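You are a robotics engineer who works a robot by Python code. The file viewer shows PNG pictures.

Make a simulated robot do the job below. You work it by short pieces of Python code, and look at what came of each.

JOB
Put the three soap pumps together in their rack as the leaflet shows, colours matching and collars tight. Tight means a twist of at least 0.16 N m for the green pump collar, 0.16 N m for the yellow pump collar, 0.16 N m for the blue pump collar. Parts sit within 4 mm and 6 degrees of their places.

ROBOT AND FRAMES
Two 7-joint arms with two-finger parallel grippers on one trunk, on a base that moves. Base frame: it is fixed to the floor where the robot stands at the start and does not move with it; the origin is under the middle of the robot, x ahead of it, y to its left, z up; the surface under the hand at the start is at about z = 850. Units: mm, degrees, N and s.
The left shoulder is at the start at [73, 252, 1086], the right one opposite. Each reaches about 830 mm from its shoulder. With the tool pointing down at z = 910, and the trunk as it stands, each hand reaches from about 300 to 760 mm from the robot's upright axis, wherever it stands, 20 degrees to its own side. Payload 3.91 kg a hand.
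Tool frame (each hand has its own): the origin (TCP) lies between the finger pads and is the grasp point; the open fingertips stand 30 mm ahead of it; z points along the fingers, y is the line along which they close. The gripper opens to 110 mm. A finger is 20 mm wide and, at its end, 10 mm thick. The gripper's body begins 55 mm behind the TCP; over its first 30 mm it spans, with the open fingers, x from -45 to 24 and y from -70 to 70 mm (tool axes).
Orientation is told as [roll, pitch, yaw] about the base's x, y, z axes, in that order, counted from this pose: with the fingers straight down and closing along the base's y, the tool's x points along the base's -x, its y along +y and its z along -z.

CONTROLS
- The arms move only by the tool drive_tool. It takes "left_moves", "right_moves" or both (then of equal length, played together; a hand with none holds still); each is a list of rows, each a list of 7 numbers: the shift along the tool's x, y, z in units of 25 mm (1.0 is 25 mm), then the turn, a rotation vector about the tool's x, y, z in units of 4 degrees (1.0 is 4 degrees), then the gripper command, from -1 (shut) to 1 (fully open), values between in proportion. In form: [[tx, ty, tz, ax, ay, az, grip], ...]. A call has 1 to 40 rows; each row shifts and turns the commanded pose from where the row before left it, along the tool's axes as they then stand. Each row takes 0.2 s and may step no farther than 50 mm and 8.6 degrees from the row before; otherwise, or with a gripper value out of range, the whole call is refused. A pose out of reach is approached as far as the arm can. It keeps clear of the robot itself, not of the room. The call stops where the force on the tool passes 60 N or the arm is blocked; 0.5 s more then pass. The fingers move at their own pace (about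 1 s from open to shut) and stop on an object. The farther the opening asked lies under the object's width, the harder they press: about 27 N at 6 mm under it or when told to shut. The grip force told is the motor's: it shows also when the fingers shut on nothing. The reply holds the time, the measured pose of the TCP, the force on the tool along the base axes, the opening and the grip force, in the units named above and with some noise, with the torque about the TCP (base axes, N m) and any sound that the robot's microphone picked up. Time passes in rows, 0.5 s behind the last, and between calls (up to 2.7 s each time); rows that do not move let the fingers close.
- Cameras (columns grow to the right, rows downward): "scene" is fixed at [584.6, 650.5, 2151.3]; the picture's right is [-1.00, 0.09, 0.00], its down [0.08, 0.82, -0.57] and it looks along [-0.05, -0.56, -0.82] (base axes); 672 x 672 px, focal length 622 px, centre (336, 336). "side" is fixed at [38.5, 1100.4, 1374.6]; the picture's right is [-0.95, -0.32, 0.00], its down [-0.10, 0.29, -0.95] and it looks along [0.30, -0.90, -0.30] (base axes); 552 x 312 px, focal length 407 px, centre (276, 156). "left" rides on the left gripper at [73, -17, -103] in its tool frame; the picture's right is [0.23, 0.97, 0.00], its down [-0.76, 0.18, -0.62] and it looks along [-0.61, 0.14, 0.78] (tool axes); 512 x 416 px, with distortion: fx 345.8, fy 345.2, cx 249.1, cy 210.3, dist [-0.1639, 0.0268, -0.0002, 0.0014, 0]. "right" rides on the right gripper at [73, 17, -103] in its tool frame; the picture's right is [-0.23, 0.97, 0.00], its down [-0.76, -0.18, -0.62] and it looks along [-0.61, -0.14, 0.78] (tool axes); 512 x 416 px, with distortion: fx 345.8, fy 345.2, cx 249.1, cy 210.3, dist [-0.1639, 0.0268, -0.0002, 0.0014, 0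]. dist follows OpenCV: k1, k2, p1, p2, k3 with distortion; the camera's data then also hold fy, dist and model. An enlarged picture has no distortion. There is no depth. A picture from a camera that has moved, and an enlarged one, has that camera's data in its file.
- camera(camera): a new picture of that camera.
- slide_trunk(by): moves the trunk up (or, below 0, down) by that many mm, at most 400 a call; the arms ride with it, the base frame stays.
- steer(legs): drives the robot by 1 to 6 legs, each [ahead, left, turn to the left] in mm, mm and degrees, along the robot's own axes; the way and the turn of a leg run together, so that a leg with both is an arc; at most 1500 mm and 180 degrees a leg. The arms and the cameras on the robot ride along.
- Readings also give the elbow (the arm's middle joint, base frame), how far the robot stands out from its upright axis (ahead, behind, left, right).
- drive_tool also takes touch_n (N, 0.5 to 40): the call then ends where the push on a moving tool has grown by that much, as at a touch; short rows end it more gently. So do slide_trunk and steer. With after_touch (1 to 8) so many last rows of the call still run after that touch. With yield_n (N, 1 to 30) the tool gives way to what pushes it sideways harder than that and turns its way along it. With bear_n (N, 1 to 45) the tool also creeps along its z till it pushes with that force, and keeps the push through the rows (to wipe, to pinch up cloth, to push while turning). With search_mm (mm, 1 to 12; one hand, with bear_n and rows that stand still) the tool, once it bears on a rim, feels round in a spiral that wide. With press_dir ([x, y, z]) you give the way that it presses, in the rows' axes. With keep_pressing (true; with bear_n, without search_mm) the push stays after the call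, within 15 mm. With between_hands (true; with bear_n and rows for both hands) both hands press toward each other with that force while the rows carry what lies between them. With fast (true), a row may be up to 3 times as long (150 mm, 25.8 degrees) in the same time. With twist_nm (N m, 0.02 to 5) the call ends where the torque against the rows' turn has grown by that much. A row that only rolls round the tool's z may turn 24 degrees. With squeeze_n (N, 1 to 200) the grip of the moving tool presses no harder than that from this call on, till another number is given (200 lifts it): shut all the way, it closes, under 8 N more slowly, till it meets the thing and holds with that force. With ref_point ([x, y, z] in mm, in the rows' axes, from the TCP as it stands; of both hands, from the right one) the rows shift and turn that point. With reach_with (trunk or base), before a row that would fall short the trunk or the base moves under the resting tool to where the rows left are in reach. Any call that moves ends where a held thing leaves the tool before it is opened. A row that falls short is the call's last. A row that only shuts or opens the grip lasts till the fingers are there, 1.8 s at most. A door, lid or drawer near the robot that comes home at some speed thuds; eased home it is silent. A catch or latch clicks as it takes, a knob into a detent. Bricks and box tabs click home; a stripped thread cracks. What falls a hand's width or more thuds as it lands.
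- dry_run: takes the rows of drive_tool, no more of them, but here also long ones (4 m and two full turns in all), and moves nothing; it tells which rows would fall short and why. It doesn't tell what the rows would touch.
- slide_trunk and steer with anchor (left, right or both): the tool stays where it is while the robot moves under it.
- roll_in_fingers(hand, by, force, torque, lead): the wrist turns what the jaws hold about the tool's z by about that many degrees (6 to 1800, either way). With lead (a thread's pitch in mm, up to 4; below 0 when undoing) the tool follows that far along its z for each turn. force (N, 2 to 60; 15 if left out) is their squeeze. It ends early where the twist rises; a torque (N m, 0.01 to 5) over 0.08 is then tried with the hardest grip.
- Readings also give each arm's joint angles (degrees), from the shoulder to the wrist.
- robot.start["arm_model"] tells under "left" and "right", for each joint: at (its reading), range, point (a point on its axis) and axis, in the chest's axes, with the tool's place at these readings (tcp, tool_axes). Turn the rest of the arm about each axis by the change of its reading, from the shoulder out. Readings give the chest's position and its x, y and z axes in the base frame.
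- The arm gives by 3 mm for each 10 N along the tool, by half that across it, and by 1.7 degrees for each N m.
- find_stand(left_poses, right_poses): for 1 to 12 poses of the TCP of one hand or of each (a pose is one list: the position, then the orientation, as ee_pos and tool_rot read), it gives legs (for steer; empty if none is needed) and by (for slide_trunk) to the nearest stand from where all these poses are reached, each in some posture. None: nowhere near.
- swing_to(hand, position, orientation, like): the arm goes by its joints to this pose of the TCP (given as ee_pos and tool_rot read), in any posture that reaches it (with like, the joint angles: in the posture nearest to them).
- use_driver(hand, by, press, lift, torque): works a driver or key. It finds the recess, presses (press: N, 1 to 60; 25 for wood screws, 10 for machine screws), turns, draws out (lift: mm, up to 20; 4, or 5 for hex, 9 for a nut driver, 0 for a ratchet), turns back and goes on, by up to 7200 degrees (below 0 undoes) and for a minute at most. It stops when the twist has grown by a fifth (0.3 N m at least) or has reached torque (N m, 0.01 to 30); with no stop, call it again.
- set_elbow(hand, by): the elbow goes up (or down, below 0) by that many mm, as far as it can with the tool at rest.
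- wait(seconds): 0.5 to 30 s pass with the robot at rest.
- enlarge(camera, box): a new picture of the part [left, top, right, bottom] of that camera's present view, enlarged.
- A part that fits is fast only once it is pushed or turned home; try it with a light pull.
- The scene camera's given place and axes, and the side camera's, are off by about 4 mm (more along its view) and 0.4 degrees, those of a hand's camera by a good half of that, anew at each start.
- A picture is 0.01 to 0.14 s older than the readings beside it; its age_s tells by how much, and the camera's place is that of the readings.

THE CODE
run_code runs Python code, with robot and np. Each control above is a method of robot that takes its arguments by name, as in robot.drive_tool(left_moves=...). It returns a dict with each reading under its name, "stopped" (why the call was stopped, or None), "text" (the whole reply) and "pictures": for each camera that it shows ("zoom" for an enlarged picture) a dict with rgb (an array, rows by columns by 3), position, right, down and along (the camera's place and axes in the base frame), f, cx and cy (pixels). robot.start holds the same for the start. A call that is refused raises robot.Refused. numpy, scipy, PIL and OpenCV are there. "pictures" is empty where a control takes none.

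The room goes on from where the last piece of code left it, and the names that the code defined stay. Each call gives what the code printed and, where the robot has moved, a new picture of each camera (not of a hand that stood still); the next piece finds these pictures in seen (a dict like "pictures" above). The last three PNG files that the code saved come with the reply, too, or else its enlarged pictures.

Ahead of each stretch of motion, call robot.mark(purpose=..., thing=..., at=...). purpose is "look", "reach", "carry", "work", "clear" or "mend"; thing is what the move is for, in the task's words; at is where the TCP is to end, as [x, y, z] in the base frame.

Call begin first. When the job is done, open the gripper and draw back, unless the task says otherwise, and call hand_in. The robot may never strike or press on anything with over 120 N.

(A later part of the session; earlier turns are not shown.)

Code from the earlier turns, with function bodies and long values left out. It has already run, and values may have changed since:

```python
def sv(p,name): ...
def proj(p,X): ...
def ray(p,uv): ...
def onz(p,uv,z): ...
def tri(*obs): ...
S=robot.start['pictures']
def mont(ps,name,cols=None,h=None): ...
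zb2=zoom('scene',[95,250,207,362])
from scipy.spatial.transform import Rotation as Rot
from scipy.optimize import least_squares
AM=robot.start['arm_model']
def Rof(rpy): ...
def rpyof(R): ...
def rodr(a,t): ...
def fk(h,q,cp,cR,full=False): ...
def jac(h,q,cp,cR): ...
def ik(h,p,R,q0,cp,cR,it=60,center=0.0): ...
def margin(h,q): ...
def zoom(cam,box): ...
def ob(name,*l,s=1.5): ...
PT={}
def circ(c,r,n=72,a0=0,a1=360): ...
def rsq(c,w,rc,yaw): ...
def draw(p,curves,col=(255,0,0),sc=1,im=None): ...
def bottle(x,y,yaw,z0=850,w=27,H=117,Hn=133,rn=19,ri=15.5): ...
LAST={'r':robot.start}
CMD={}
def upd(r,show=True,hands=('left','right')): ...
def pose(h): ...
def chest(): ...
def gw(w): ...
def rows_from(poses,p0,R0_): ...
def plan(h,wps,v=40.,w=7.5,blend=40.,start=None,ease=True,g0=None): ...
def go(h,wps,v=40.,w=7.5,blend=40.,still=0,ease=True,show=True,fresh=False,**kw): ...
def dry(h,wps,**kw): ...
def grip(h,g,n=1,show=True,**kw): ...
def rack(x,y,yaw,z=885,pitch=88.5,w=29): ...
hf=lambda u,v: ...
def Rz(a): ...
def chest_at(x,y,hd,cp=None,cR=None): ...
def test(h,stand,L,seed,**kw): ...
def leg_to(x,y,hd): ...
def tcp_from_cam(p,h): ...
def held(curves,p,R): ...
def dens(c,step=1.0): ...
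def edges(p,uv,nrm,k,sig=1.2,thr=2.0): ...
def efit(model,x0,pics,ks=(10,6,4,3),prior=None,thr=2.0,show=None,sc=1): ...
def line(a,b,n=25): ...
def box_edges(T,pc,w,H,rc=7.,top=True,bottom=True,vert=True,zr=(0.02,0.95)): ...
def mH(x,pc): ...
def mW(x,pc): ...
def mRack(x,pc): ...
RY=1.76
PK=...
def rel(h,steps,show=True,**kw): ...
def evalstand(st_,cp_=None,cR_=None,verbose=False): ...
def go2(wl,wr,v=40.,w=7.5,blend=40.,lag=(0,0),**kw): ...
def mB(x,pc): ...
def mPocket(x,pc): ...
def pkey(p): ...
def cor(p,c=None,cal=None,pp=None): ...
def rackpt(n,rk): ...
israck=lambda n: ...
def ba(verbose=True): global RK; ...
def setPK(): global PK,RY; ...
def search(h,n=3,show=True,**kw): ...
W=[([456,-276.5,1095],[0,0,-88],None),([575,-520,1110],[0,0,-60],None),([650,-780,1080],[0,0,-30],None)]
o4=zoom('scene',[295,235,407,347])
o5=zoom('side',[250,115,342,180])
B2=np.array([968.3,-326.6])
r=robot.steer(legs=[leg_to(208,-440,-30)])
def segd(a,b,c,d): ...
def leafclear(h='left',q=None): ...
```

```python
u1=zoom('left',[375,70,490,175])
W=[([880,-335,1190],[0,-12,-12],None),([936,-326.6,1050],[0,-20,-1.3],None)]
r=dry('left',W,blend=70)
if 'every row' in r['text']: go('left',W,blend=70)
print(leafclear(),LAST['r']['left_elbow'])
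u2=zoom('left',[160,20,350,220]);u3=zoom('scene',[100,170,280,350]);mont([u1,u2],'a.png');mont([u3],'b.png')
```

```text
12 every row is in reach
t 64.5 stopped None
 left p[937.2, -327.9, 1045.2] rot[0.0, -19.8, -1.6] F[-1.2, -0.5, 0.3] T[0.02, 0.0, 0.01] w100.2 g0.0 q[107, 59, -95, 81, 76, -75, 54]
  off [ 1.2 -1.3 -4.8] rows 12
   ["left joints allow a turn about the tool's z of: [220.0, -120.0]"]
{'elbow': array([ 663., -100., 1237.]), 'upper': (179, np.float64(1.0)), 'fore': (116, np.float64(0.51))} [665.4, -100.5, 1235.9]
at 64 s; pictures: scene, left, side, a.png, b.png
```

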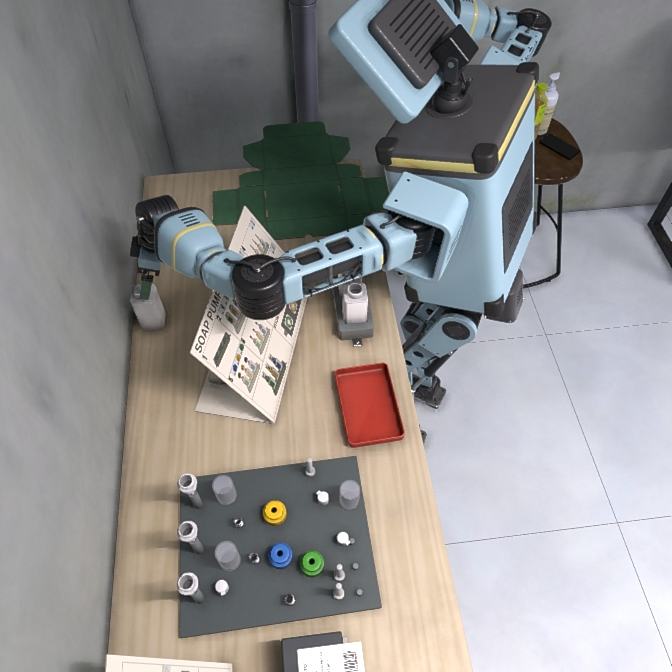

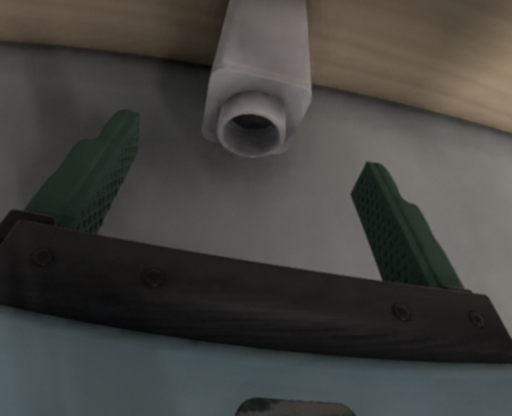

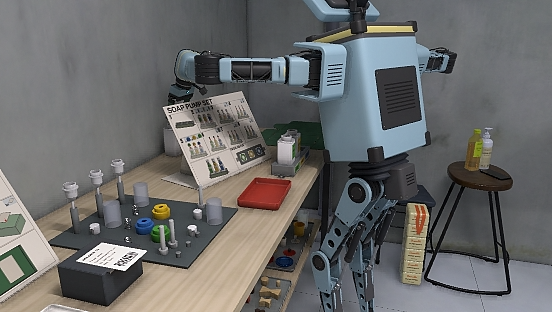

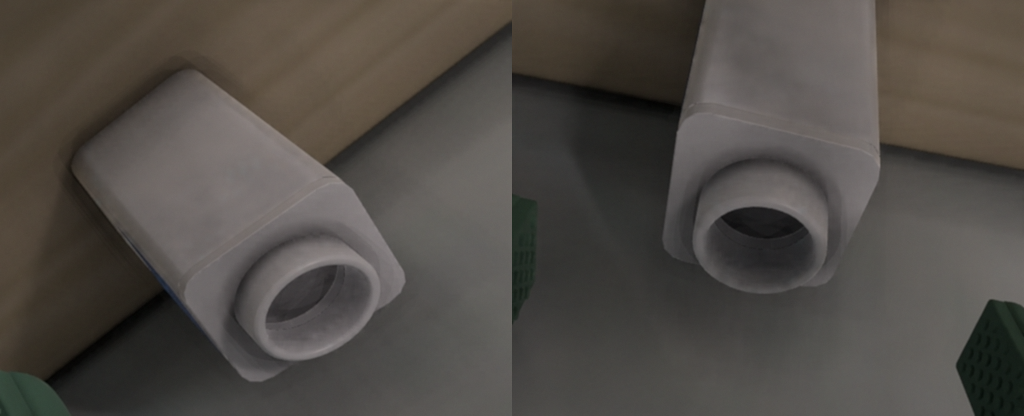

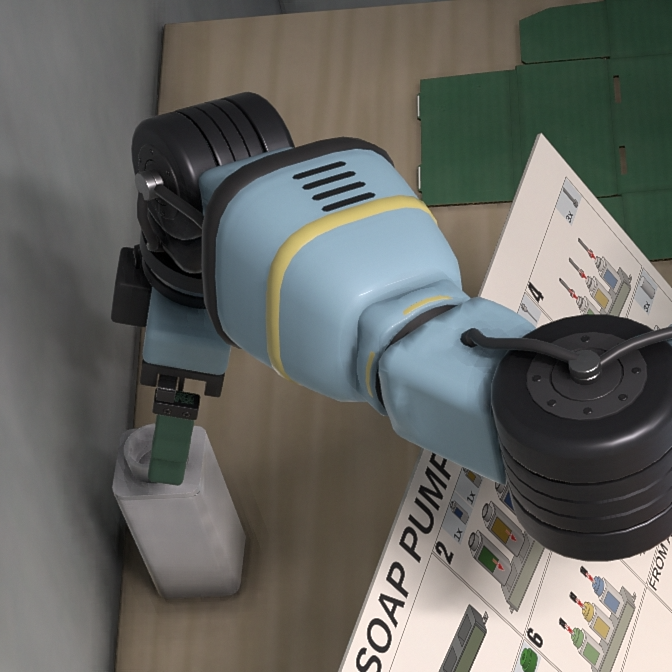

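```python
def mB(x,pc):
    return box_edges((np.array([x[0],x[1],x[2]]),Rz(x[3])),pc,28,115,bottom=False,zr=(.3,.95))+[circ([x[0],x[1],x[2]+130],19,40,x[3]-70,x[3]+70)]
xB2=efit(mB,[968.3,-326.6,852,-1.3],[u1,u2,zb2],show='a.png',ks=(10,6,3))
cp,cR=chest();q0=np.array(LAST['r']['left_joint angles'])
def swivel(h,q,p,R,ez,cp,cR):
    def f(q):
        pp,RR,pts,_=fk(h,q,cp,cR,True);return np.r_[pp-p,200*Rot.from_matrix(R@RR.T).as_rotvec(),.05*(pts[3][2]-ez)]
    rg=np.array(AM[h]['range']);return least_squares(f,np.clip(q,rg[:,0]+.1,rg[:,1]-.1),bounds=(rg[:,0],rg[:,1])).x
for t in (20,15):
  for ez in (1250,1300,1340,1380):
    q=swivel('left',q0,np.array([968,-326.6,962]),Rof([0,-t,-1.3]),ez,cp,cR);print(t,ez,np.round(q),leafclear(q=q))
```

```text
fit [ 968.93 -326.97  852.09   -1.08] n 314 med 0.44 inl 0.91
20 1250 [ 113.   50. -124.   69.   89.  -54.   51.] {'elbow': array([ 678., -145., 1250.]), 'upper': (171, np.float64(1.0)), 'fore': (86, np.float64(0.51))}
20 1300 [ 124.   43. -147.   69.  106.  -43.   50.] {'elbow': array([ 680., -175., 1291.]), 'upper': (201, np.float64(1.0)), 'fore': (104, np.float64(0.59))}
20 1340 [ 124.   43. -147.   69.  106.  -43.   50.] {'elbow': array([ 680., -175., 1291.]), 'upper': (201, np.float64(1.0)), 'fore': (104, np.float64(0.59))}
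20 1380 [ 124.   43. -147.   69.  106.  -43.   50.] {'elbow': array([ 679., -175., 1291.]), 'upper': (201, np.float64(1.0)), 'fore': (104, np.float64(0.59))}
15 1250 [ 113.   47. -124.   63.   98.  -57.   45.] {'elbow': array([ 681., -158., 1250.]), 'upper': (167, np.float64(1.0)), 'fore': (92, np.float64(0.49))}
15 1300 [ 122.   41. -147.   63.  116.  -47.   41.] {'elbow': array([ 682., -187., 1287.]), 'upper': (195, np.float64(1.0)), 'fore': (111, np.float64(0.54))}
15 1340 [ 122.   41. -147.   63.  116.  -47.   41.] {'elbow': array([ 682., -186., 1287.]), 'upper': (195, np.float64(1.0)), 'fore': (111, np.float64(0.54))}
15 1380 [ 122.   41. -147.   63.  116.  -47.   41.] {'elbow': array([ 682., -186., 1287.]), 'upper': (195, np.float64(1.0)), 'fore': (111, np.float64(0.54))}
at 64 s; pictures: a.png
```

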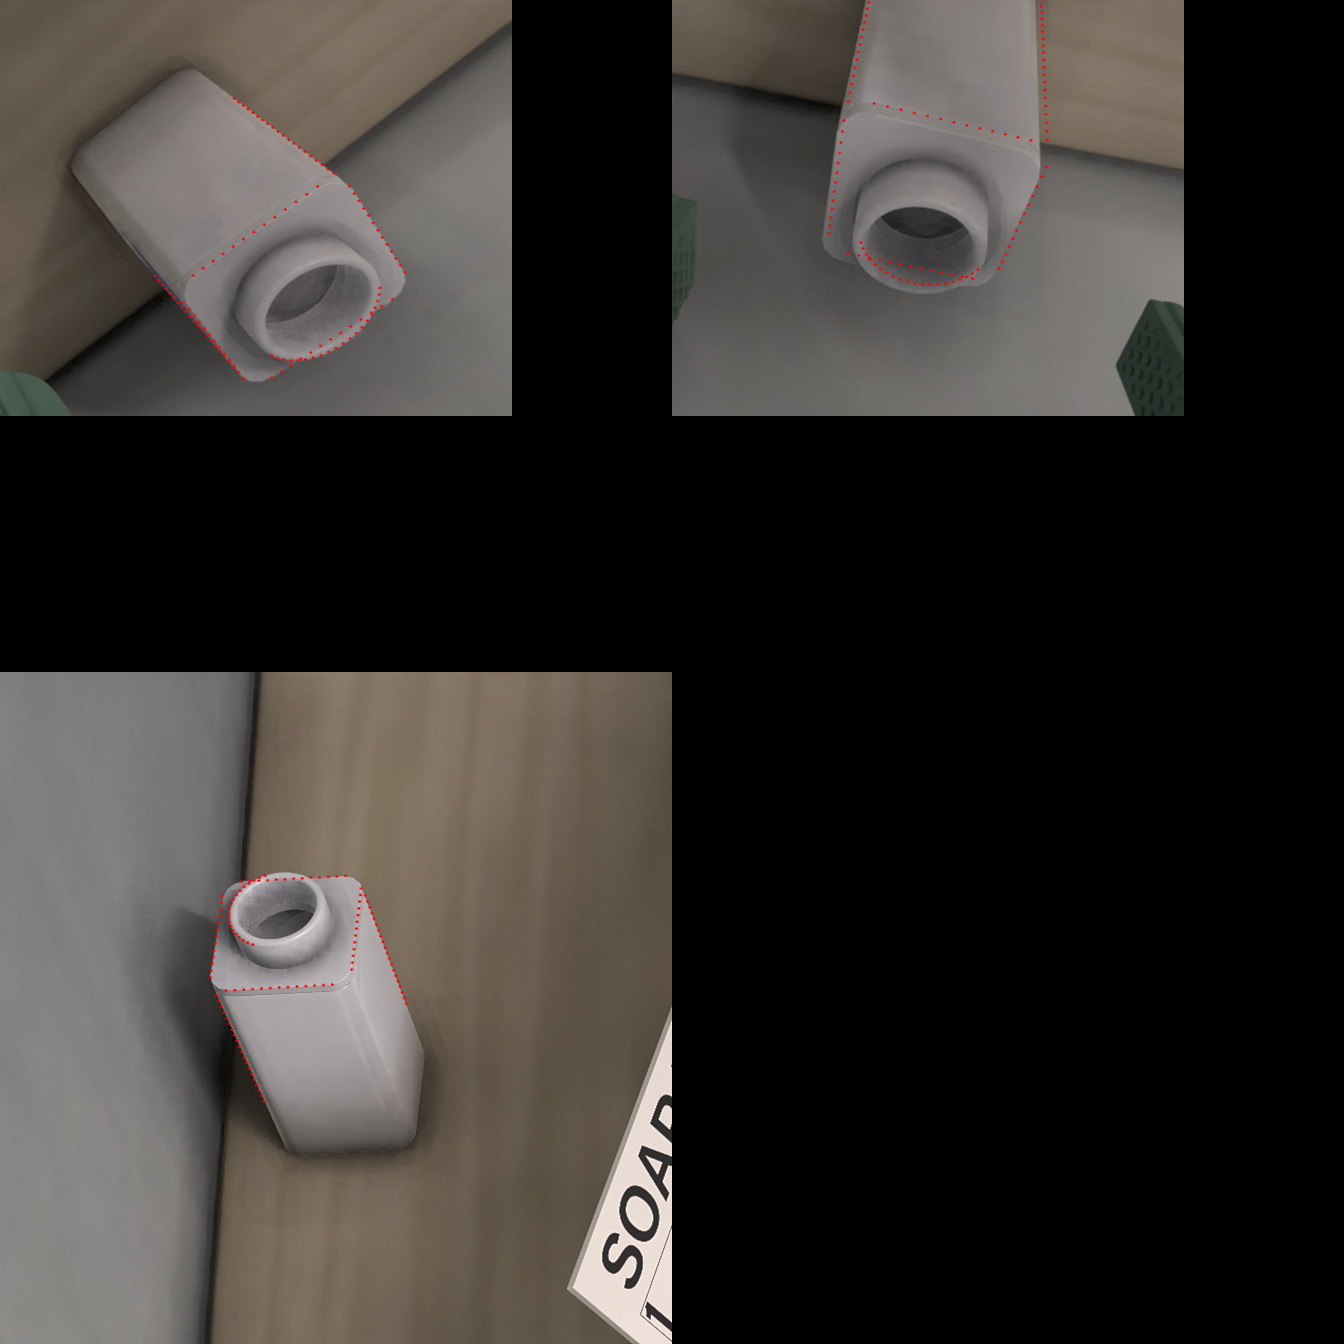

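```python
r=robot.set_elbow(hand='left',by=130);upd(r,hands=('left',));print(leafclear(),r['text'].split('\n')[-1])
go('left',[([951,-327,1007],[0,-15,-1.1],gw(85))],v=25)
print(leafclear())
u4=zoom('left',[150,40,380,260]);u5=zoom('side',[150,40,270,140]);mont([u4,u5],'a.png')
print(tcp_from_cam(u4,'left')[0])
xB2h=efit(mB,[968.9,-327,852,-1.1],[u4],show='b.png',ks=(14,10,6,3),prior=[5,5,3,.3])
```

```text
t 66.4 stopped None
 left p[937.9, -327.2, 1045.2] rot[0.0, -19.8, -1.6] F[0.5, 0.4, 0.6] T[-0.02, -0.01, 0.0] w100.2 g0.0 q[136, 48, -145, 81, 100, -53, 55]
{'elbow': array([ 659., -133., 1335.]), 'upper': (254, np.float64(1.0)), 'fore': (153, np.float64(0.72))} chest axes: [[0.8354, -0.4909, -0.2471], [0.5066, 0.8622, -0.0001], [0.2131, -0.1251, 0.969]]
t 68.0 stopped None
 left p[951.1, -328.1, 1005.0] rot[0.1, -14.9, -1.3] F[0.0, 1.1, 0.1] T[-0.04, -0.01, -0.03] w85.0 g0.0 q[123, 49, -131, 71, 99, -59, 48]
  off [ 0.1 -1.1 -2. ] rows 4
   ["left joints allow a turn about the tool's z of: [220.0, -120.0]"]
{'elbow': array([ 674., -143., 1286.]), 'upper': (204, np.float64(1.0)), 'fore': (125, np.float64(0.56))}
[ 951.  -328.9 1004.6]
fit [ 971.06 -327.78  853.19   -1.6 ] n 178 med 0.21 inl 0.98
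at 68 s; pictures: scene, left, side, a.png, b.png
```

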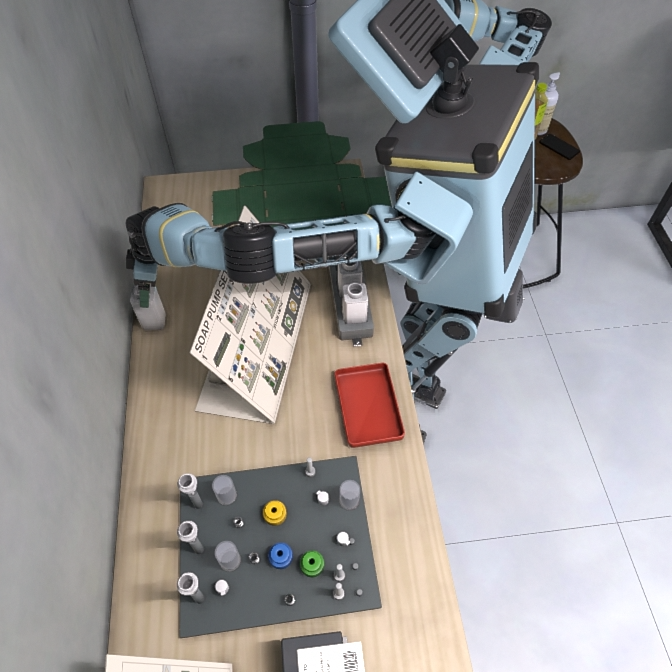

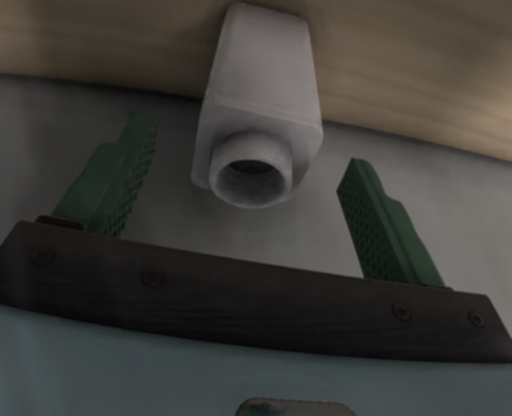

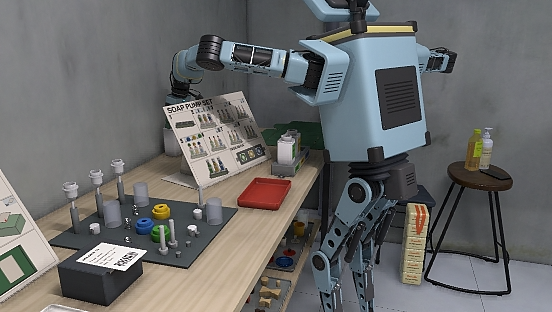

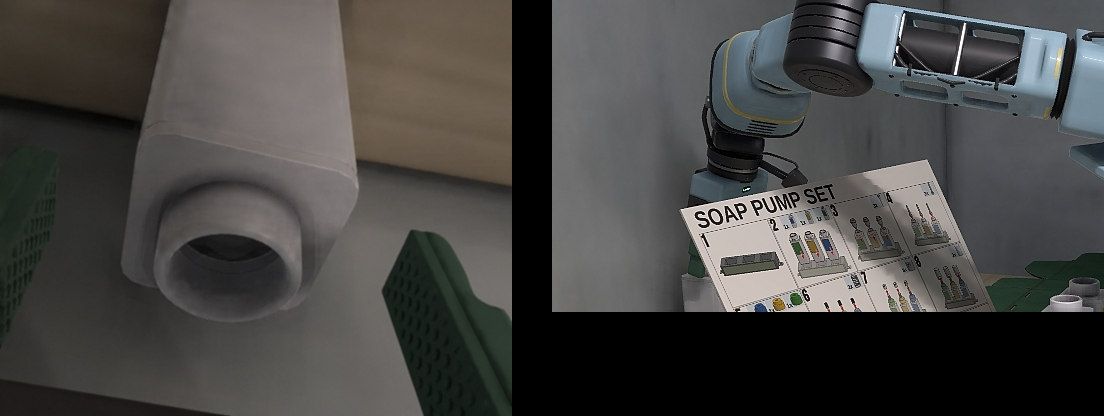

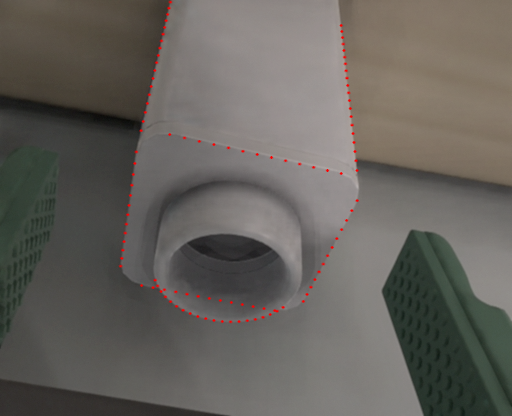

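```python
go('left',[([963,-327,974],[0,-15,-1.2],gw(70))],v=25)
lc=leafclear();print(lc)
if lc['fore'][0]>88:
    grip('left',-1);print(leafclear())
    u6=zoom('left',[130,20,400,280]);ptg,Rtg=tcp_from_cam(u6,'left');print(ptg,rpyof(Rtg))
    robot.mark(purpose='carry',thing='blue bottle',at=[462,-445,980])
    W=[([955,-327,1080],[0,-15,-1.2],None),([900,-330,1290],[0,-15,-15],None),([760,-330,1290],[0,-15,-50],None)]
    r=dry('left',W,blend=[60,50])
    if 'every row' in r['text']: go('left',W,blend=[60,50])
```

```text
t 69.9 stopped None
 left p[962.8, -327.2, 972.7] rot[-0.3, -14.7, -1.1] F[0.3, 1.1, -0.2] T[-0.03, 0.02, 0.0] w70.0 g0.1 q[112, 47, -124, 63, 98, -58, 45]
  off [-0.2 -0.2 -1.3] rows 4
   ["left joints allow a turn about the tool's z of: [210.0, -130.0]"]
{'elbow': array([ 679., -157., 1258.]), 'upper': (176, np.float64(1.0)), 'fore': (100, np.float64(0.49))}
t 70.8 stopped None
 left p[962.8, -327.2, 972.7] rot[-0.2, -14.8, -1.2] F[-0.6, 0.5, -1.1] T[-0.04, 0.01, 0.03] w55.4 g27.4 q[112, 47, -124, 63, 98, -58, 45]
{'elbow': array([ 679., -157., 1259.]), 'upper': (176, np.float64(1.0)), 'fore': (100, np.float64(0.49))}
[ 962.8 -327.2  973. ] [ -0.1 -14.9  -1.1]
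14 every row is in reach
t 72.8 stopped stopped in row 8 (left hand): the held thing left the tool; the commanded pose is now the measured one
 left p[926.8, -328.8, 1200.1] rot[-0.2, -15.2, -8.9] F[0.6, -0.4, 0.4] T[-0.01, 0.03, -0.01] w0.0 g18.5 q[137, 52, -117, 73, 99, -83, 38]
   ["left joints allow a turn about the tool's z of: [210.0, -130.0]", 'stopped in row 8 (left hand): the held thing left the tool; the commanded pose is now the measured one']
at 73 s; pictures: scene, left, side, 162_zoom.png
```

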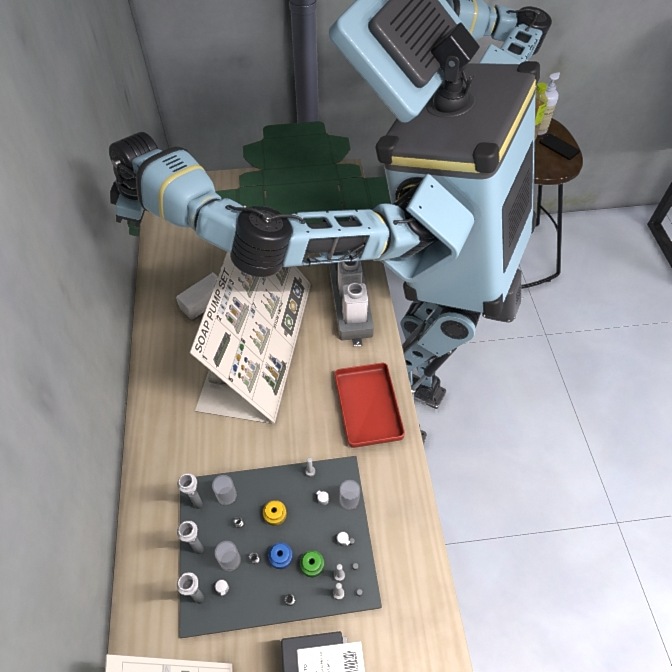

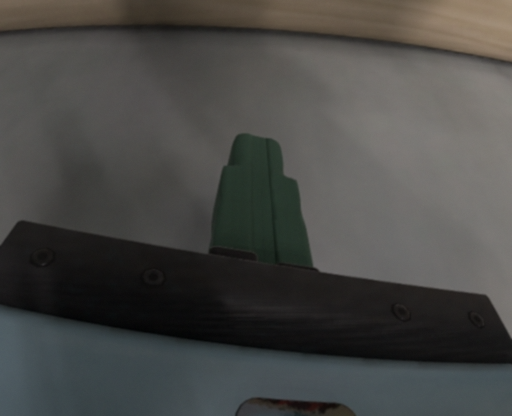

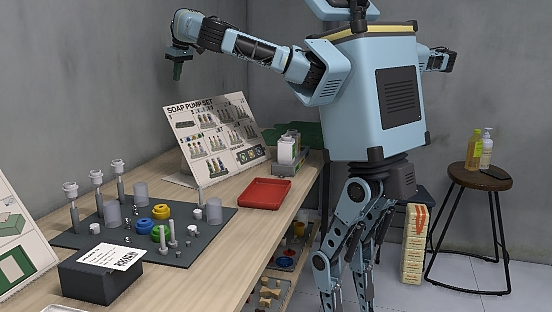

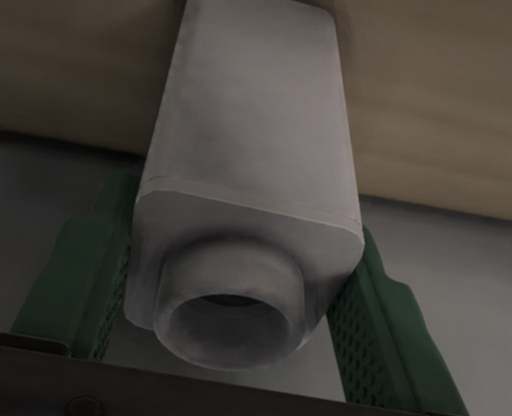

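```python
print(LAST['r']['text'])
v1=zoom('scene',[150,245,262,357]);v2=zoom('side',[140,110,232,190]);v3=zoom('scene',[180,200,330,430]);mont([v1,v3],'a.png');mont([v2],'b.png')
```

```text
time: 72.8
left_ee_pos: [926.8, -328.8, 1200.1]
left_tool_rot: [-0.2, -15.2, -8.9]
left_contact_force: [0.6, -0.4, 0.4]
left_torque: [-0.01, 0.03, -0.01]
left_width: 0.0
left_grasp_force: 18.5
left_joint angles: [136.7, 52.5, -117.4, 73.2, 99.3, -83.3, 38.5]
left_elbow: [646.8, -114.1, 1346.1]
right_ee_pos: [217.8, -968.6, 1081.4]
right_tool_rot: [-0.1, 0.3, -89.8]
right_contact_force: [0.5, -0.3, -0.4]
right_torque: [0.0, 0.04, -0.06]
right_width: 79.8
right_grasp_force: 0.0
right_joint angles: [121.4, 98.9, -98.7, 129.3, -86.2, 98.6, -89.7]
right_elbow: [-85.9, -944.3, 1222.8]
left joints allow a turn about the tool's z of: [210.0, -130.0]
trunk travel left (down, up): [-487.0, 27.0]
robot x, y, heading: [203.6, -435.9, -30.5]
stands out: [600.0, 280.0, 574.0, 651.0]
chest position: [211.5, -437.2, 1238.8]
chest axes: [[0.8378, -0.4924, -0.236], [0.5065, 0.8622, -0.0006], [0.2038, -0.1191, 0.9717]]
stopped in row 8 (left hand): the held thing left the tool; the commanded pose is now the measured one
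at 73 s; pictures: a.png, b.png
```

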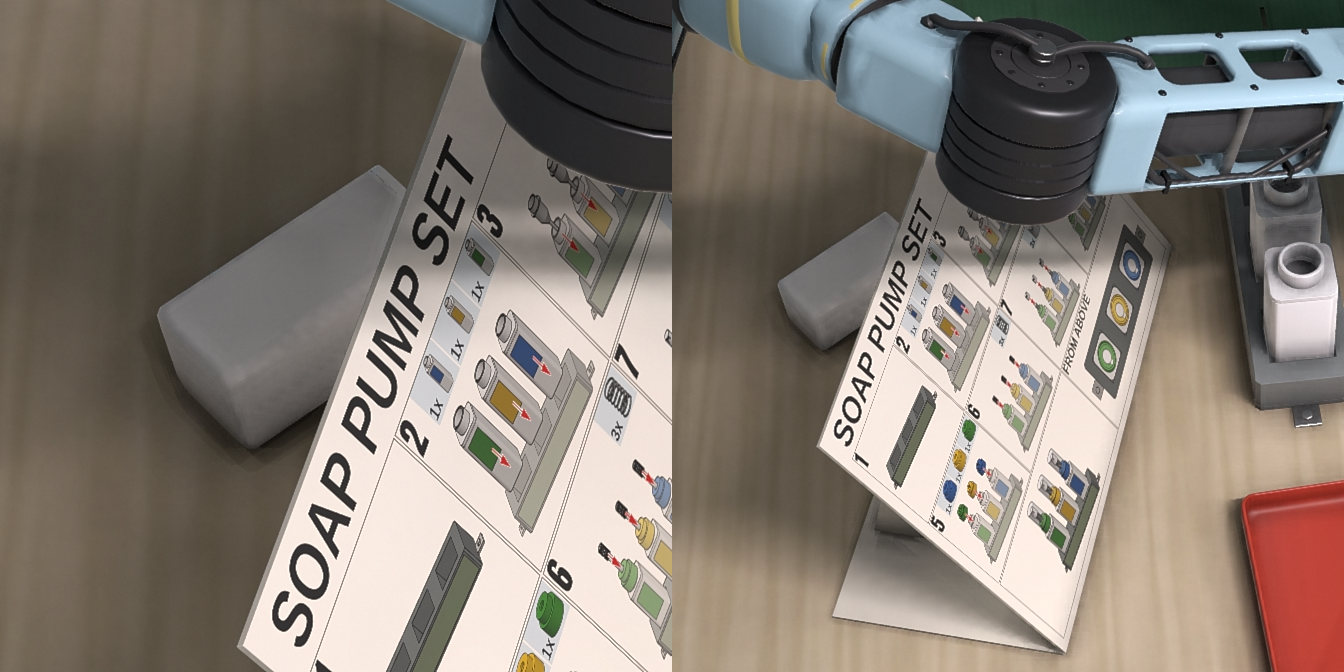

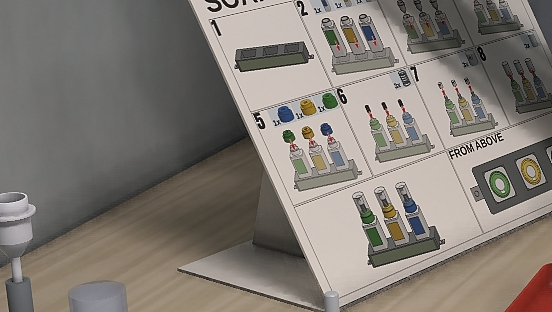

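```python
pc=cor(v1);zt=851.5
for uv,z in [((158,312),zt+53),((222,372),zt+53),((378,167),zt+53),((250,447),zt+3)]: print(onz(pc,uv,z))
def lieT(x):
    a=np.array([np.cos(np.radians(x[2])),np.sin(np.radians(x[2])),0]);return np.array([x[0],x[1],zt+28]),np.c_[np.cross([0,0,1],a),[0,0,1],a]
def lie_curves(x):
    o,R=lieT(x);return [(R@c.T).T+o for c in bottle(0,0,0,z0=0,w=28,H=115,Hn=131,rn=19)]
xL=[861,-309,218]
mont([draw(v1,lie_curves(xL),sc=2)],'a.png')
```

```text
[ 903.3 -359.1  904.5]
[ 874.9 -324.6  904.5]
[ 812.2 -431.1  904.5]
[ 872.7 -321.9  854.5]
at 73 s; pictures: a.png
```

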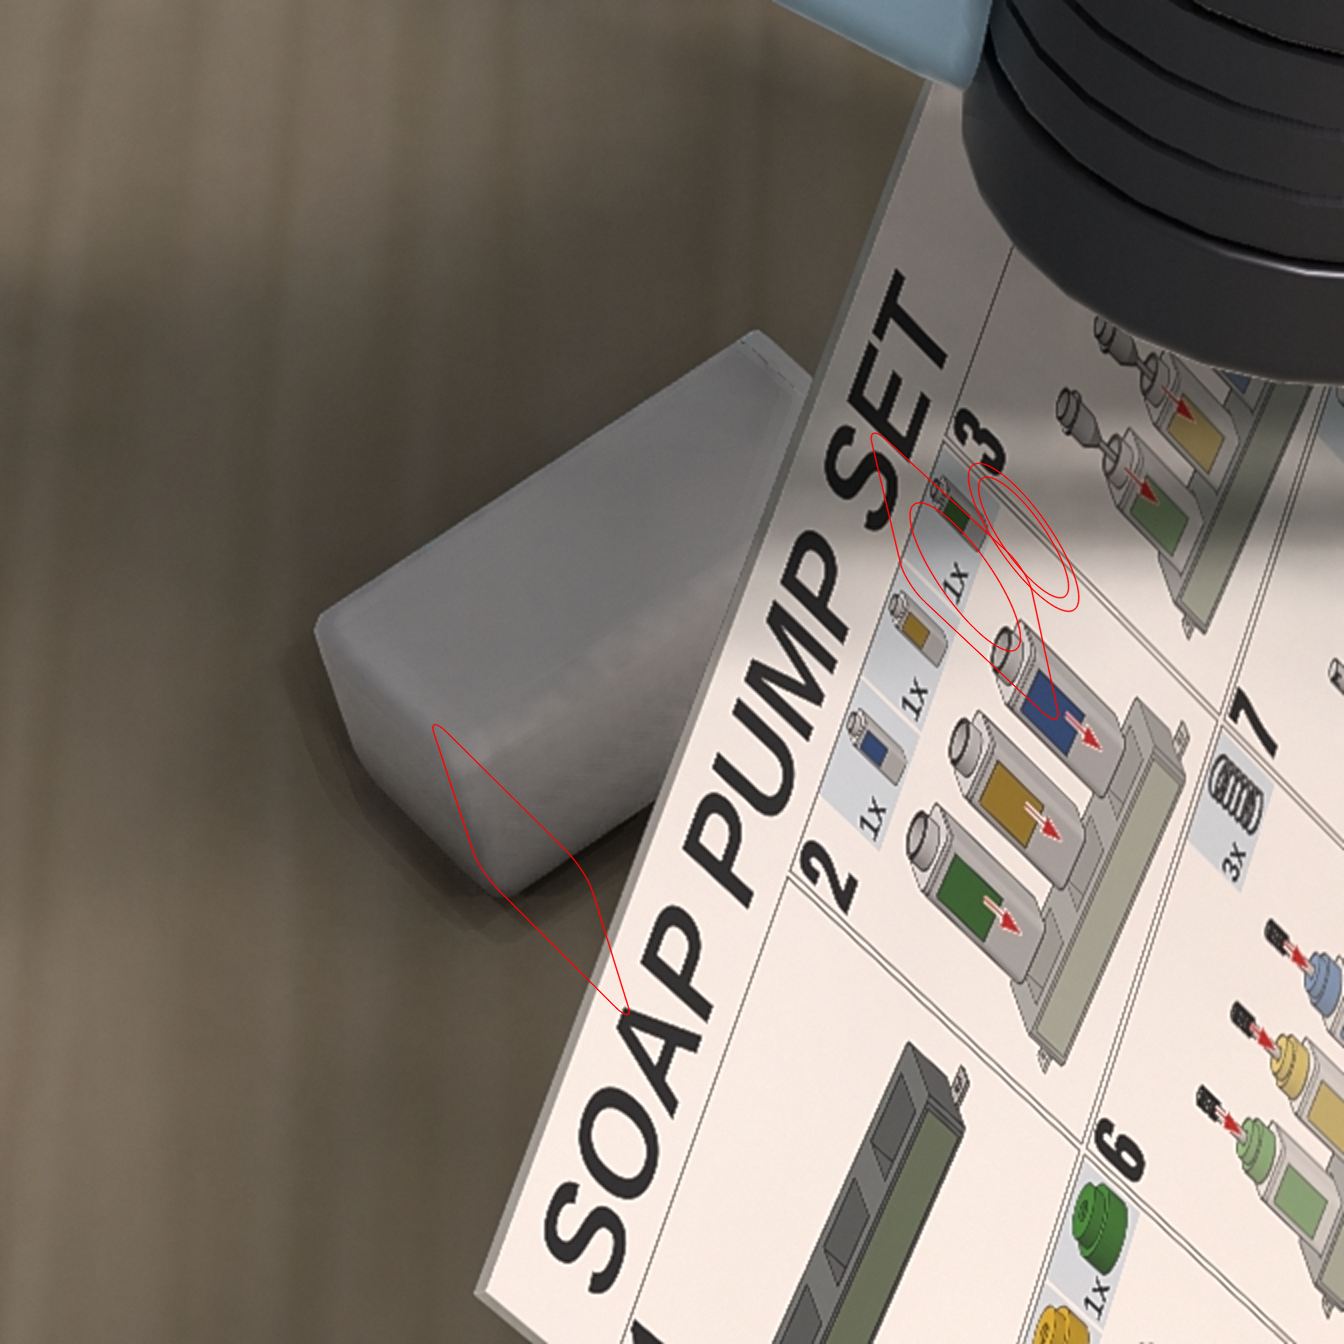

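```python
def mLie(x,pc):
    o,R=lieT(x);L=box_edges((o,R),pc,28,115,top=False,zr=(.05,.45))
    return L
xL=efit(mLie,[887,-341,218.3],[v1],show='a.png',ks=(10,6,3),thr=.8)
aL=np.array([np.cos(np.radians(xL[2])),np.sin(np.radians(xL[2])),0]);gL=np.r_[xL[:2],886]+80*aL;print(gL)
pr=dict(seen['right']) if 'right' in seen else None
for stn in [(195,-600,50),(195,-660,50),(195,-720,50),(195,-660,60),(195,-720,60),(210,-700,40)]:
    cp,cR=chest_at(*stn)
    for z,ez in ((886,1165),(886,1230),(1000,1220)):
        p=np.r_[gL[:2],z];R=Rof([0,0,xL[2]-180]);q,e,_=ik('right',p,R,[100,50,-100,70,-80,80,-150],cp,cR)
        q=swivel('right',q,p,R,ez,cp,cR);pp,_,pts,_=fk('right',q,cp,cR,True)
        print(stn,z,np.round(q).astype(int),round(np.linalg.norm(pp-p),1),np.round(pts[3]),segd(pts[3],pts[5],PT['lf1'],PT['lf2']))
```

```text
fit [ 888.61 -340.9   215.81] n 65 med 0.65 inl 0.77
[ 823.7 -387.7  886. ]
(195, -600, 50) 886 [  88   40  -93   64  -95   74 -141] 0.0 [ 718. -664. 1165.] (89, np.float64(0.64))
(195, -600, 50) 886 [ 106   35 -129   64  -70   58 -143] 0.0 [ 717. -633. 1230.] (88, np.float64(0.64))
(195, -600, 50) 1000 [ 100   44  -93   72  -91   84 -138] 0.0 [ 729. -680. 1220.] (126, np.float64(1.0))
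(195, -660, 50) 886 [  90   27  -97   46  -89   73 -147] 0.0 [ 691. -652. 1165.] (78, np.float64(0.62))
(195, -660, 50) 886 [ 106   18 -147   46  -42   56 -155] 0.0 [ 675. -611. 1229.] (71, np.float64(0.59))
(195, -660, 50) 1000 [ 100   32  -94   56  -89   84 -142] 0.0 [ 709. -673. 1220.] (125, np.float64(0.67))
(195, -720, 50) 886 [  89    7  -92   11  -89   74 -162] 6.9 [ 617. -621. 1154.] (46, np.float64(0.59))
(195, -720, 50) 886 [  93    5 -137   12  -44   69 -163] 7.0 [ 618. -622. 1156.] (47, np.float64(0.62))
(195, -720, 50) 1000 [ 101   14 -100   26  -81   84 -154] 0.0 [ 653. -643. 1220.] (111, np.float64(0.62))
(195, -660, 60) 886 [  86   47  -90   65  -95   74 -137] 0.0 [ 735. -670. 1165.] (96, np.float64(0.67))
(195, -660, 60) 886 [ 106   42 -129   65  -70   58 -140] 0.0 [ 733. -639. 1230.] (94, np.float64(0.72))
(195, -660, 60) 1000 [  99   51  -92   72  -91   84 -135] 0.0 [ 747. -685. 1220.] (126, np.float64(1.0))
(195, -720, 60) 886 [  89   34  -95   45  -89   73 -144] 0.0 [ 703. -658. 1165.] (83, np.float64(0.62))
(195, -720, 60) 886 [ 106   25 -147   45  -42   56 -152] 0.0 [ 686. -619. 1227.] (76, np.float64(0.62))
(195, -720, 60) 1000 [ 100   39  -93   55  -89   84 -139] 0.0 [ 723. -678. 1220.] (126, np.float64(1.0))
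(210, -700, 40) 886 [  89   -3  -92   11  -92   72 -162] 17.0 [ 604. -634. 1155.] (46, np.float64(0.67))
(210, -700, 40) 886 [  90   -3 -100   11  -83   71 -162] 17.0 [ 604. -634. 1155.] (46, np.float64(0.67))
(210, -700, 40) 1000 [  99   -3  -93   11  -89   84 -162] 6.9 [ 610. -627. 1213.] (100, np.float64(0.64))
at 73 s; pictures: a.png
```

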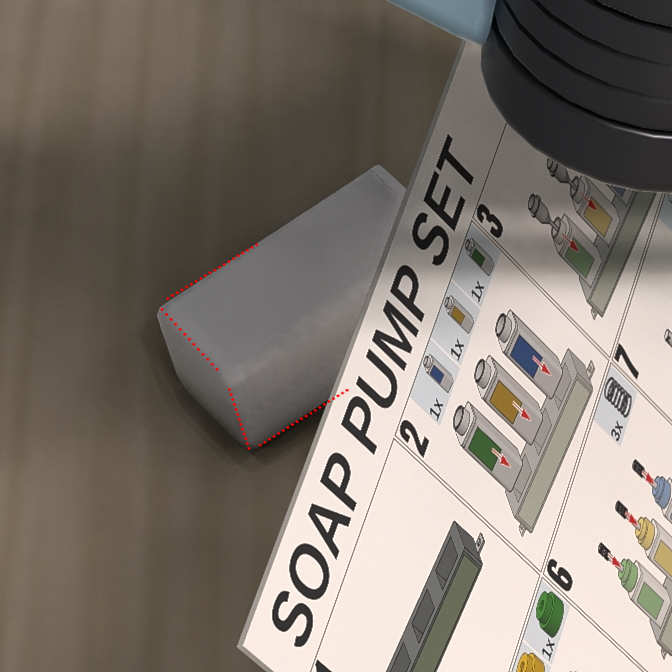

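```python
from scipy.spatial import cKDTree
lf3=np.array([664,-6,853.]);lf4=np.array([558,-413,853.])
def quad(a,b,c,d,n=60):
    s=np.linspace(0,1,n)[:,None,None];t=np.linspace(0,1,n)[None,:,None];return ((a*(1-s)+b*s)*(1-t)+(c*(1-s)+d*s)*t).reshape(-1,3)
mt=(PT['lf1']+PT['lf2'])/2;mb=(lf3+lf4)/2
LEAF=np.vstack([quad(PT['lf1'],PT['lf2'],lf3,lf4,90),quad(mt,mb,np.r_[mt[:2],853],np.r_[mt[:2],853],40)])
ENV={'leaf':cKDTree(LEAF),'wall':cKDTree(quad(np.array([1012,-100,850.]),np.array([1030,-850,850.]),np.array([1012,-100,1500.]),np.array([1030,-850,1500.]),120))}
def handballs(h,w=110):
    s=17 if h=='right' else -17;B=[]
    for y in (-58,-30,0,30,58):
        for x in (-15,12):
            for z in (-67,-100):B.append((x,y,z,14))
    for z in (-70,-95,-120):B+= [(-44,-10,z,15),(-44,10,z,15)]
    B+=[(82,s*1.15,-115,26),(55,s,-140,14),(0,0,-135,46),(0,0,-190,64)]
    for z in (-45,-25,-5,10,22):B+=[(0,w/2+7,z,11),(0,-w/2-7,z,11)]
    return np.array(B,float)
def clear(h,X,stn=None,q0=None,w=110,heldb=None,envs=None,dz=10):
    cp,cR=chest() if stn is None else chest_at(*stn)
    q=np.array(LAST['r'][h+'_joint angles'] if q0 is None else q0,float);B=handballs(h,w)
    if heldb is not None:B=np.vstack([B,heldb])
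    best={};mm=(999,0)
    for i,x in enumerate(X):
        R=Rof(x[3:6]);sh=cp+cR@np.array([20,0,0]);q=swivel(h,q,x[:3],R,(sh[2]+x[2]-190*R[2,2])/2+dz,cp,cR);pp,_,pts,_=fk(h,q,cp,cR,True)
        mm=min(mm,(round(margin(h,q)-np.linalg.norm(pp-x[:3])),i))
        C=B[:,:3]@R.T+x[:3];s=np.linspace(0,1,11)[:,None]
        parts={'hand':(C,B[:,3]),'fore':(pts[3]+(pts[5]-pts[3])*s,np.array([72,60,50,48,50,60,63,63,63,55,55])),'upper':(pts[1]+(pts[3]-pts[1])*s,np.full(11,58))}
        for pn,(P,r) in parts.items():
            ds={en:(t.query(P)[0]-r).min() for en,t in ENV.items() if envs is None or en in envs};ds['table']=np.where(P[:,0]>330,P[:,2]-r-852,999).min()
            for en,d in ds.items():
                if d<70 and d<best.get((pn,en),(999,))[0]:best[(pn,en)]=(round(d),i)
    print('  clear',best,'margin',mm,'q',np.round(q).astype(int));return q
stP2=(195,-610,60);yl=216.5;aL=np.array([np.cos(np.radians(yl)),np.sin(np.radians(yl)),0]);gL=np.r_[888,-341,886]+78*aL;print(gL)
W1=[([850,-560,1040],[0,0,25],None),(gL-45*aL+[0,0,95],[0,0,yl-180],None)]
_,X=plan('right',W1,start=([724,-594,1080],[0,0,0]),blend=70);q=clear('right',X,stP2)
W2=[(gL-10*aL+[0,0,45],[0,0,yl-180],None),(gL,[0,0,yl-180],None)]
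_,X=plan('right',W2,start=(W1[-1][0],W1[-1][1]),v=15);q=clear('right',X,stP2,q)
print(rpyof(np.c_[[0,0,1],Rz(RY)@[1,0,0],Rz(RY)@[0,1,0]]))
stM=(175,-180,-30);cp,cR=chest_at(*stM)
Rh=np.c_[[0,0,1],Rz(RY)@[1,0,0],Rz(RY)@[0,1,0]];print(np.linalg.det(Rh))
for z in (936,1000,1080):
  for s in ([100,50,-100,70,-80,80,-150],[60,50,-60,70,0,80,0],[60,50,-60,70,0,-80,0]):
    q,e,pts=ik('right',np.r_[PK['B'],z],Rh,s,cp,cR,center=20);print(z,np.round(q),round(e,1),np.round(pts[3]))
```

```text
[ 825.3 -387.4  886. ]
  clear {('hand', 'leaf'): (38, 9)} margin (18, 0) q [  98   53  -93   67  -90   82 -142]
  clear {('hand', 'leaf'): (38, 1), ('fore', 'leaf'): (38, 8), ('hand', 'table'): (1, 8)} margin (30, 0) q [  83   56  -88   76  -97   74 -136]
solution.py:74: UserWarning: Gimbal lock detected. Setting third angle to zero since it is not possible to uniquely determine all angles.
[88.3 90.   0. ]
1.0
936 [  67.   35.  -84.   73.  -21.   81. -113.] 0.0 [ 191. -670. 1068.]
936 [  60.   34.  -72.   73.  -30.   84. -108.] 0.0 [ 179. -658. 1044.]
936 [ 48.  28. -49.  73. 133. -92.  82.] 0.0 [ 167. -621.  998.]
1000 [  72.   40.  -83.   83.  -19.   77. -107.] 0.0 [ 179. -691. 1097.]
1000 [ 62.  38. -67.  83. -30.  81. -99.] 0.0 [ 167. -675. 1061.]
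1000 [ 48.  30. -43.  83. 134. -90.  93.] 0.0 [ 160. -632. 1006.]
1080 [ 79.  44. -82.  92. -15.  74. -99.] 0.0 [ 172. -709. 1134.]
1080 [ 65.  41. -62.  92. -28.  78. -88.] 0.0 [ 163. -690. 1083.]
1080 [ 51.  31. -37.  92. 135. -88. 106.] 0.0 [ 166. -641. 1017.]
at 73 s; pictures: none, as the robot has not moved
```

```python
sc=dict(S['scene']);sc['cam']='scene';sd=dict(S['side']);sd['cam']='side'
d1=ray(cor(sc),(305,60));d2=ray(cor(sd),(331,70));t=np.linalg.solve(np.c_[d1[:2],-d2[:2]],(sd['position']-sc['position'])[:2]);pipe=sc['position']+t[0]*d1;print('pipe',pipe)
assert pipe[1]<-1230
robot.mark(purpose='mend',thing='fallen blue bottle',at=[825,-387,886])
CMD.clear()
go('left',[([741,-370,1235],[0,0,-45],gw(60))])
r=robot.steer(legs=[leg_to(195,-610,60)]);upd(r);print(r['robot x, y, heading'],r['right_elbow']);CMD.clear()
W1=[([850,-560,1040],[0,0,25],gw(85)),(gL-45*aL+[0,0,95],[0,0,yl-180],gw(90))]
_,X=plan('right',W1,blend=70);clear('right',X);dry('right',W1,blend=70)
```

```text
pipe [  511.6 -1363.6   913.1]
t 74.6 stopped None
 left p[738.2, -368.9, 1234.5] rot[0.1, -0.2, -44.9] F[0.3, -0.7, -0.7] T[0.03, 0.02, 0.0] w59.7 g0.0 q[146, 56, -114, 102, 115, -98, 28]
  off [-2.8  1.1 -0.5] rows 7
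   ["left joints allow a turn about the tool's z of: [200.0, -150.0]"]
t 79.0 stopped None
 left p[136.2, -72.9, 1230.5] rot[0.0, 0.3, 44.6] F[-0.2, -0.1, 0.2] T[-0.01, -0.01, -0.01] w59.7 g0.1 q[146, 56, -114, 102, 115, -98, 28]
 right p[729.8, -601.6, 1079.0] rot[-0.2, 0.4, -0.4] F[1.2, 0.0, -0.8] T[0.03, -0.02, -0.03] w79.8 g0.0 q[122, 99, -100, 129, -86, 99, -90]
[195.4, -607.7, 58.8] [701.4, -909.0, 1223.5]
  clear {('hand', 'leaf'): (38, 9)} margin (19, 0) q [  98   51  -93   67  -90   82 -142]
10 every row is in reach
at 79 s; pictures: scene, right, left, side
```

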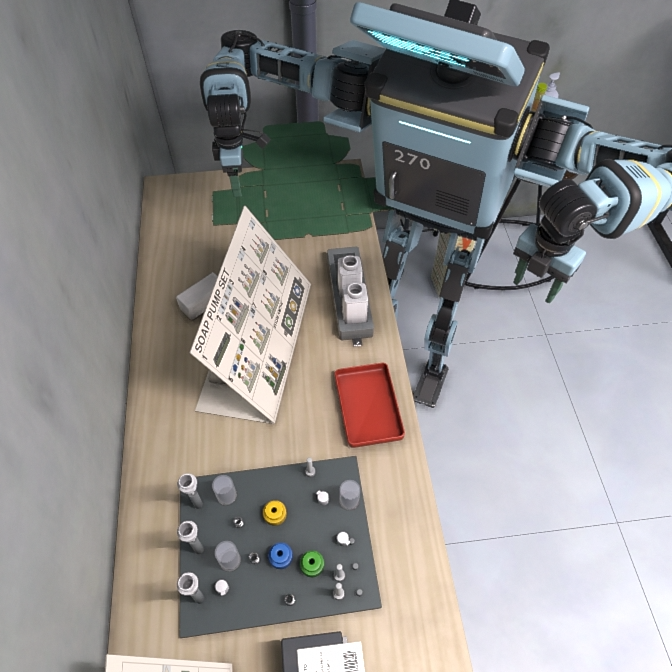

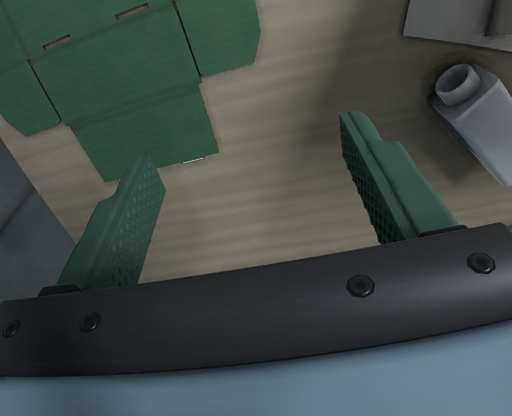

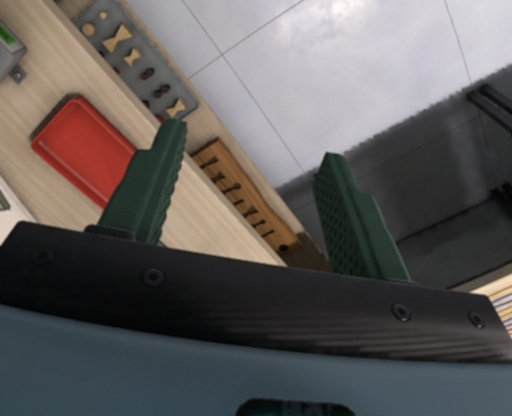

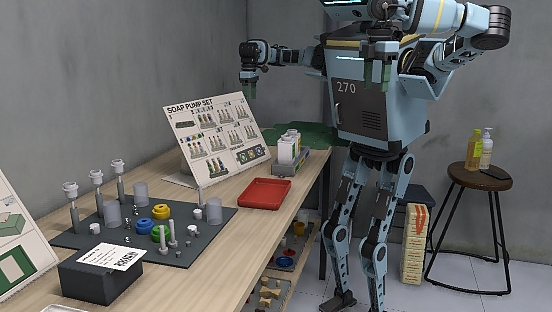

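```python
w0=zoom('right',[400,40,512,200]);ref1=zoom('scene',[295,235,407,347]);ref2=zoom('side',[250,115,342,180])
go('right',W1,blend=70)
print(leafclear('right'))
w1=zoom('right',[130,0,380,200])
def mLie(x,pc):
    o,R=lieT(x);L=box_edges((o,R),pc,28,115,top=False,bottom=False,zr=(.08,.95))
    return L+[(R@line([-20,28,115],[20,28,115]).T).T+o]
mont([draw(w0,lie_curves([888,-341,yl])),draw(w1,lie_curves([888,-341,yl]))],'a.png')
```

```text
t 81.3 stopped None
 right p[862.7, -363.1, 979.9] rot[-0.1, 0.4, 36.7] F[-0.7, -0.4, -0.3] T[0.0, 0.01, 0.01] w89.4 g0.1 q[105, 51, -106, 66, -83, 78, -143]
  off [ 1.2 -2.5 -1.1] rows 10
   ["right joints allow a turn about the tool's z of: [310.0, -30.0]"]
{'elbow': array([ 750., -642., 1235.]), 'upper': (229, np.float64(1.0)), 'fore': (143, np.float64(0.85))}
at 81 s; pictures: scene, right, side, a.png
```

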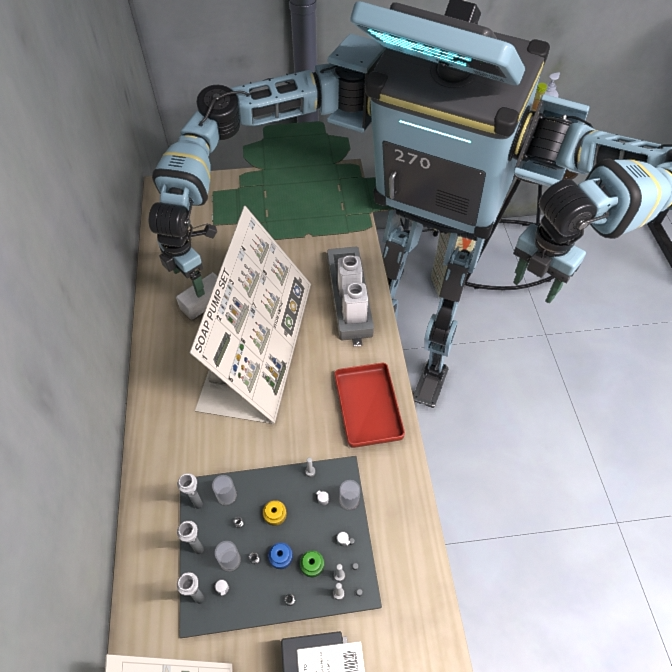

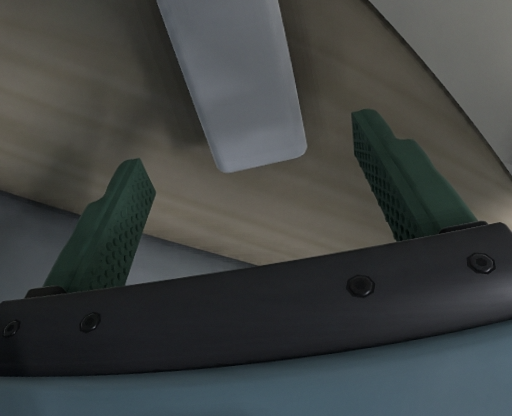

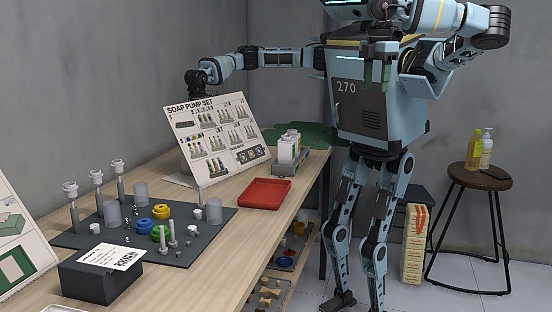

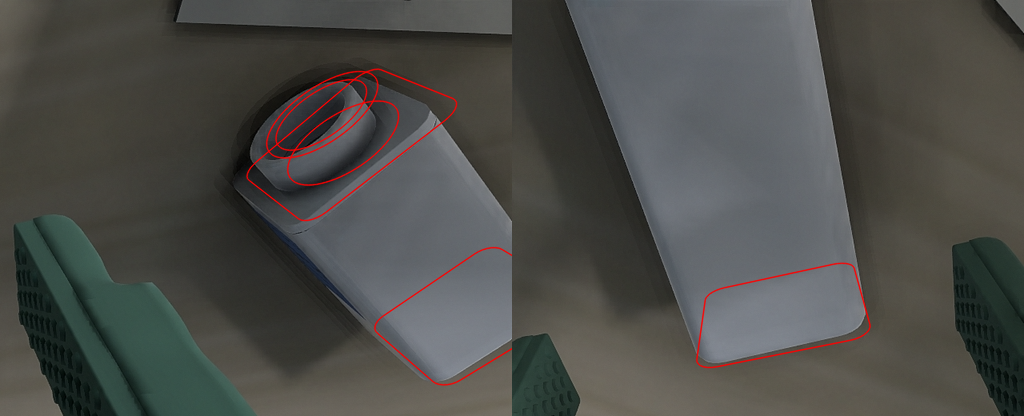

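```python
def mLie(x,pc):
    o,R=lieT(x);L=box_edges((o,R),pc,28,115,top=False,bottom=False,zr=(.08,.95) if pc['cam']=='right' else (.08,.4))
    return L+[(R@line([-20,26.5,0.5],[20,26.5,0.5]).T).T+o]
xL=efit(mLie,[887,-342,219.3],[w0,w1,v1],show='a.png',ks=(10,6,3),thr=.8)
```

```text
fit [ 887.51 -340.49  218.69] n 120 med 0.56 inl 0.68
at 81 s; pictures: a.png
```

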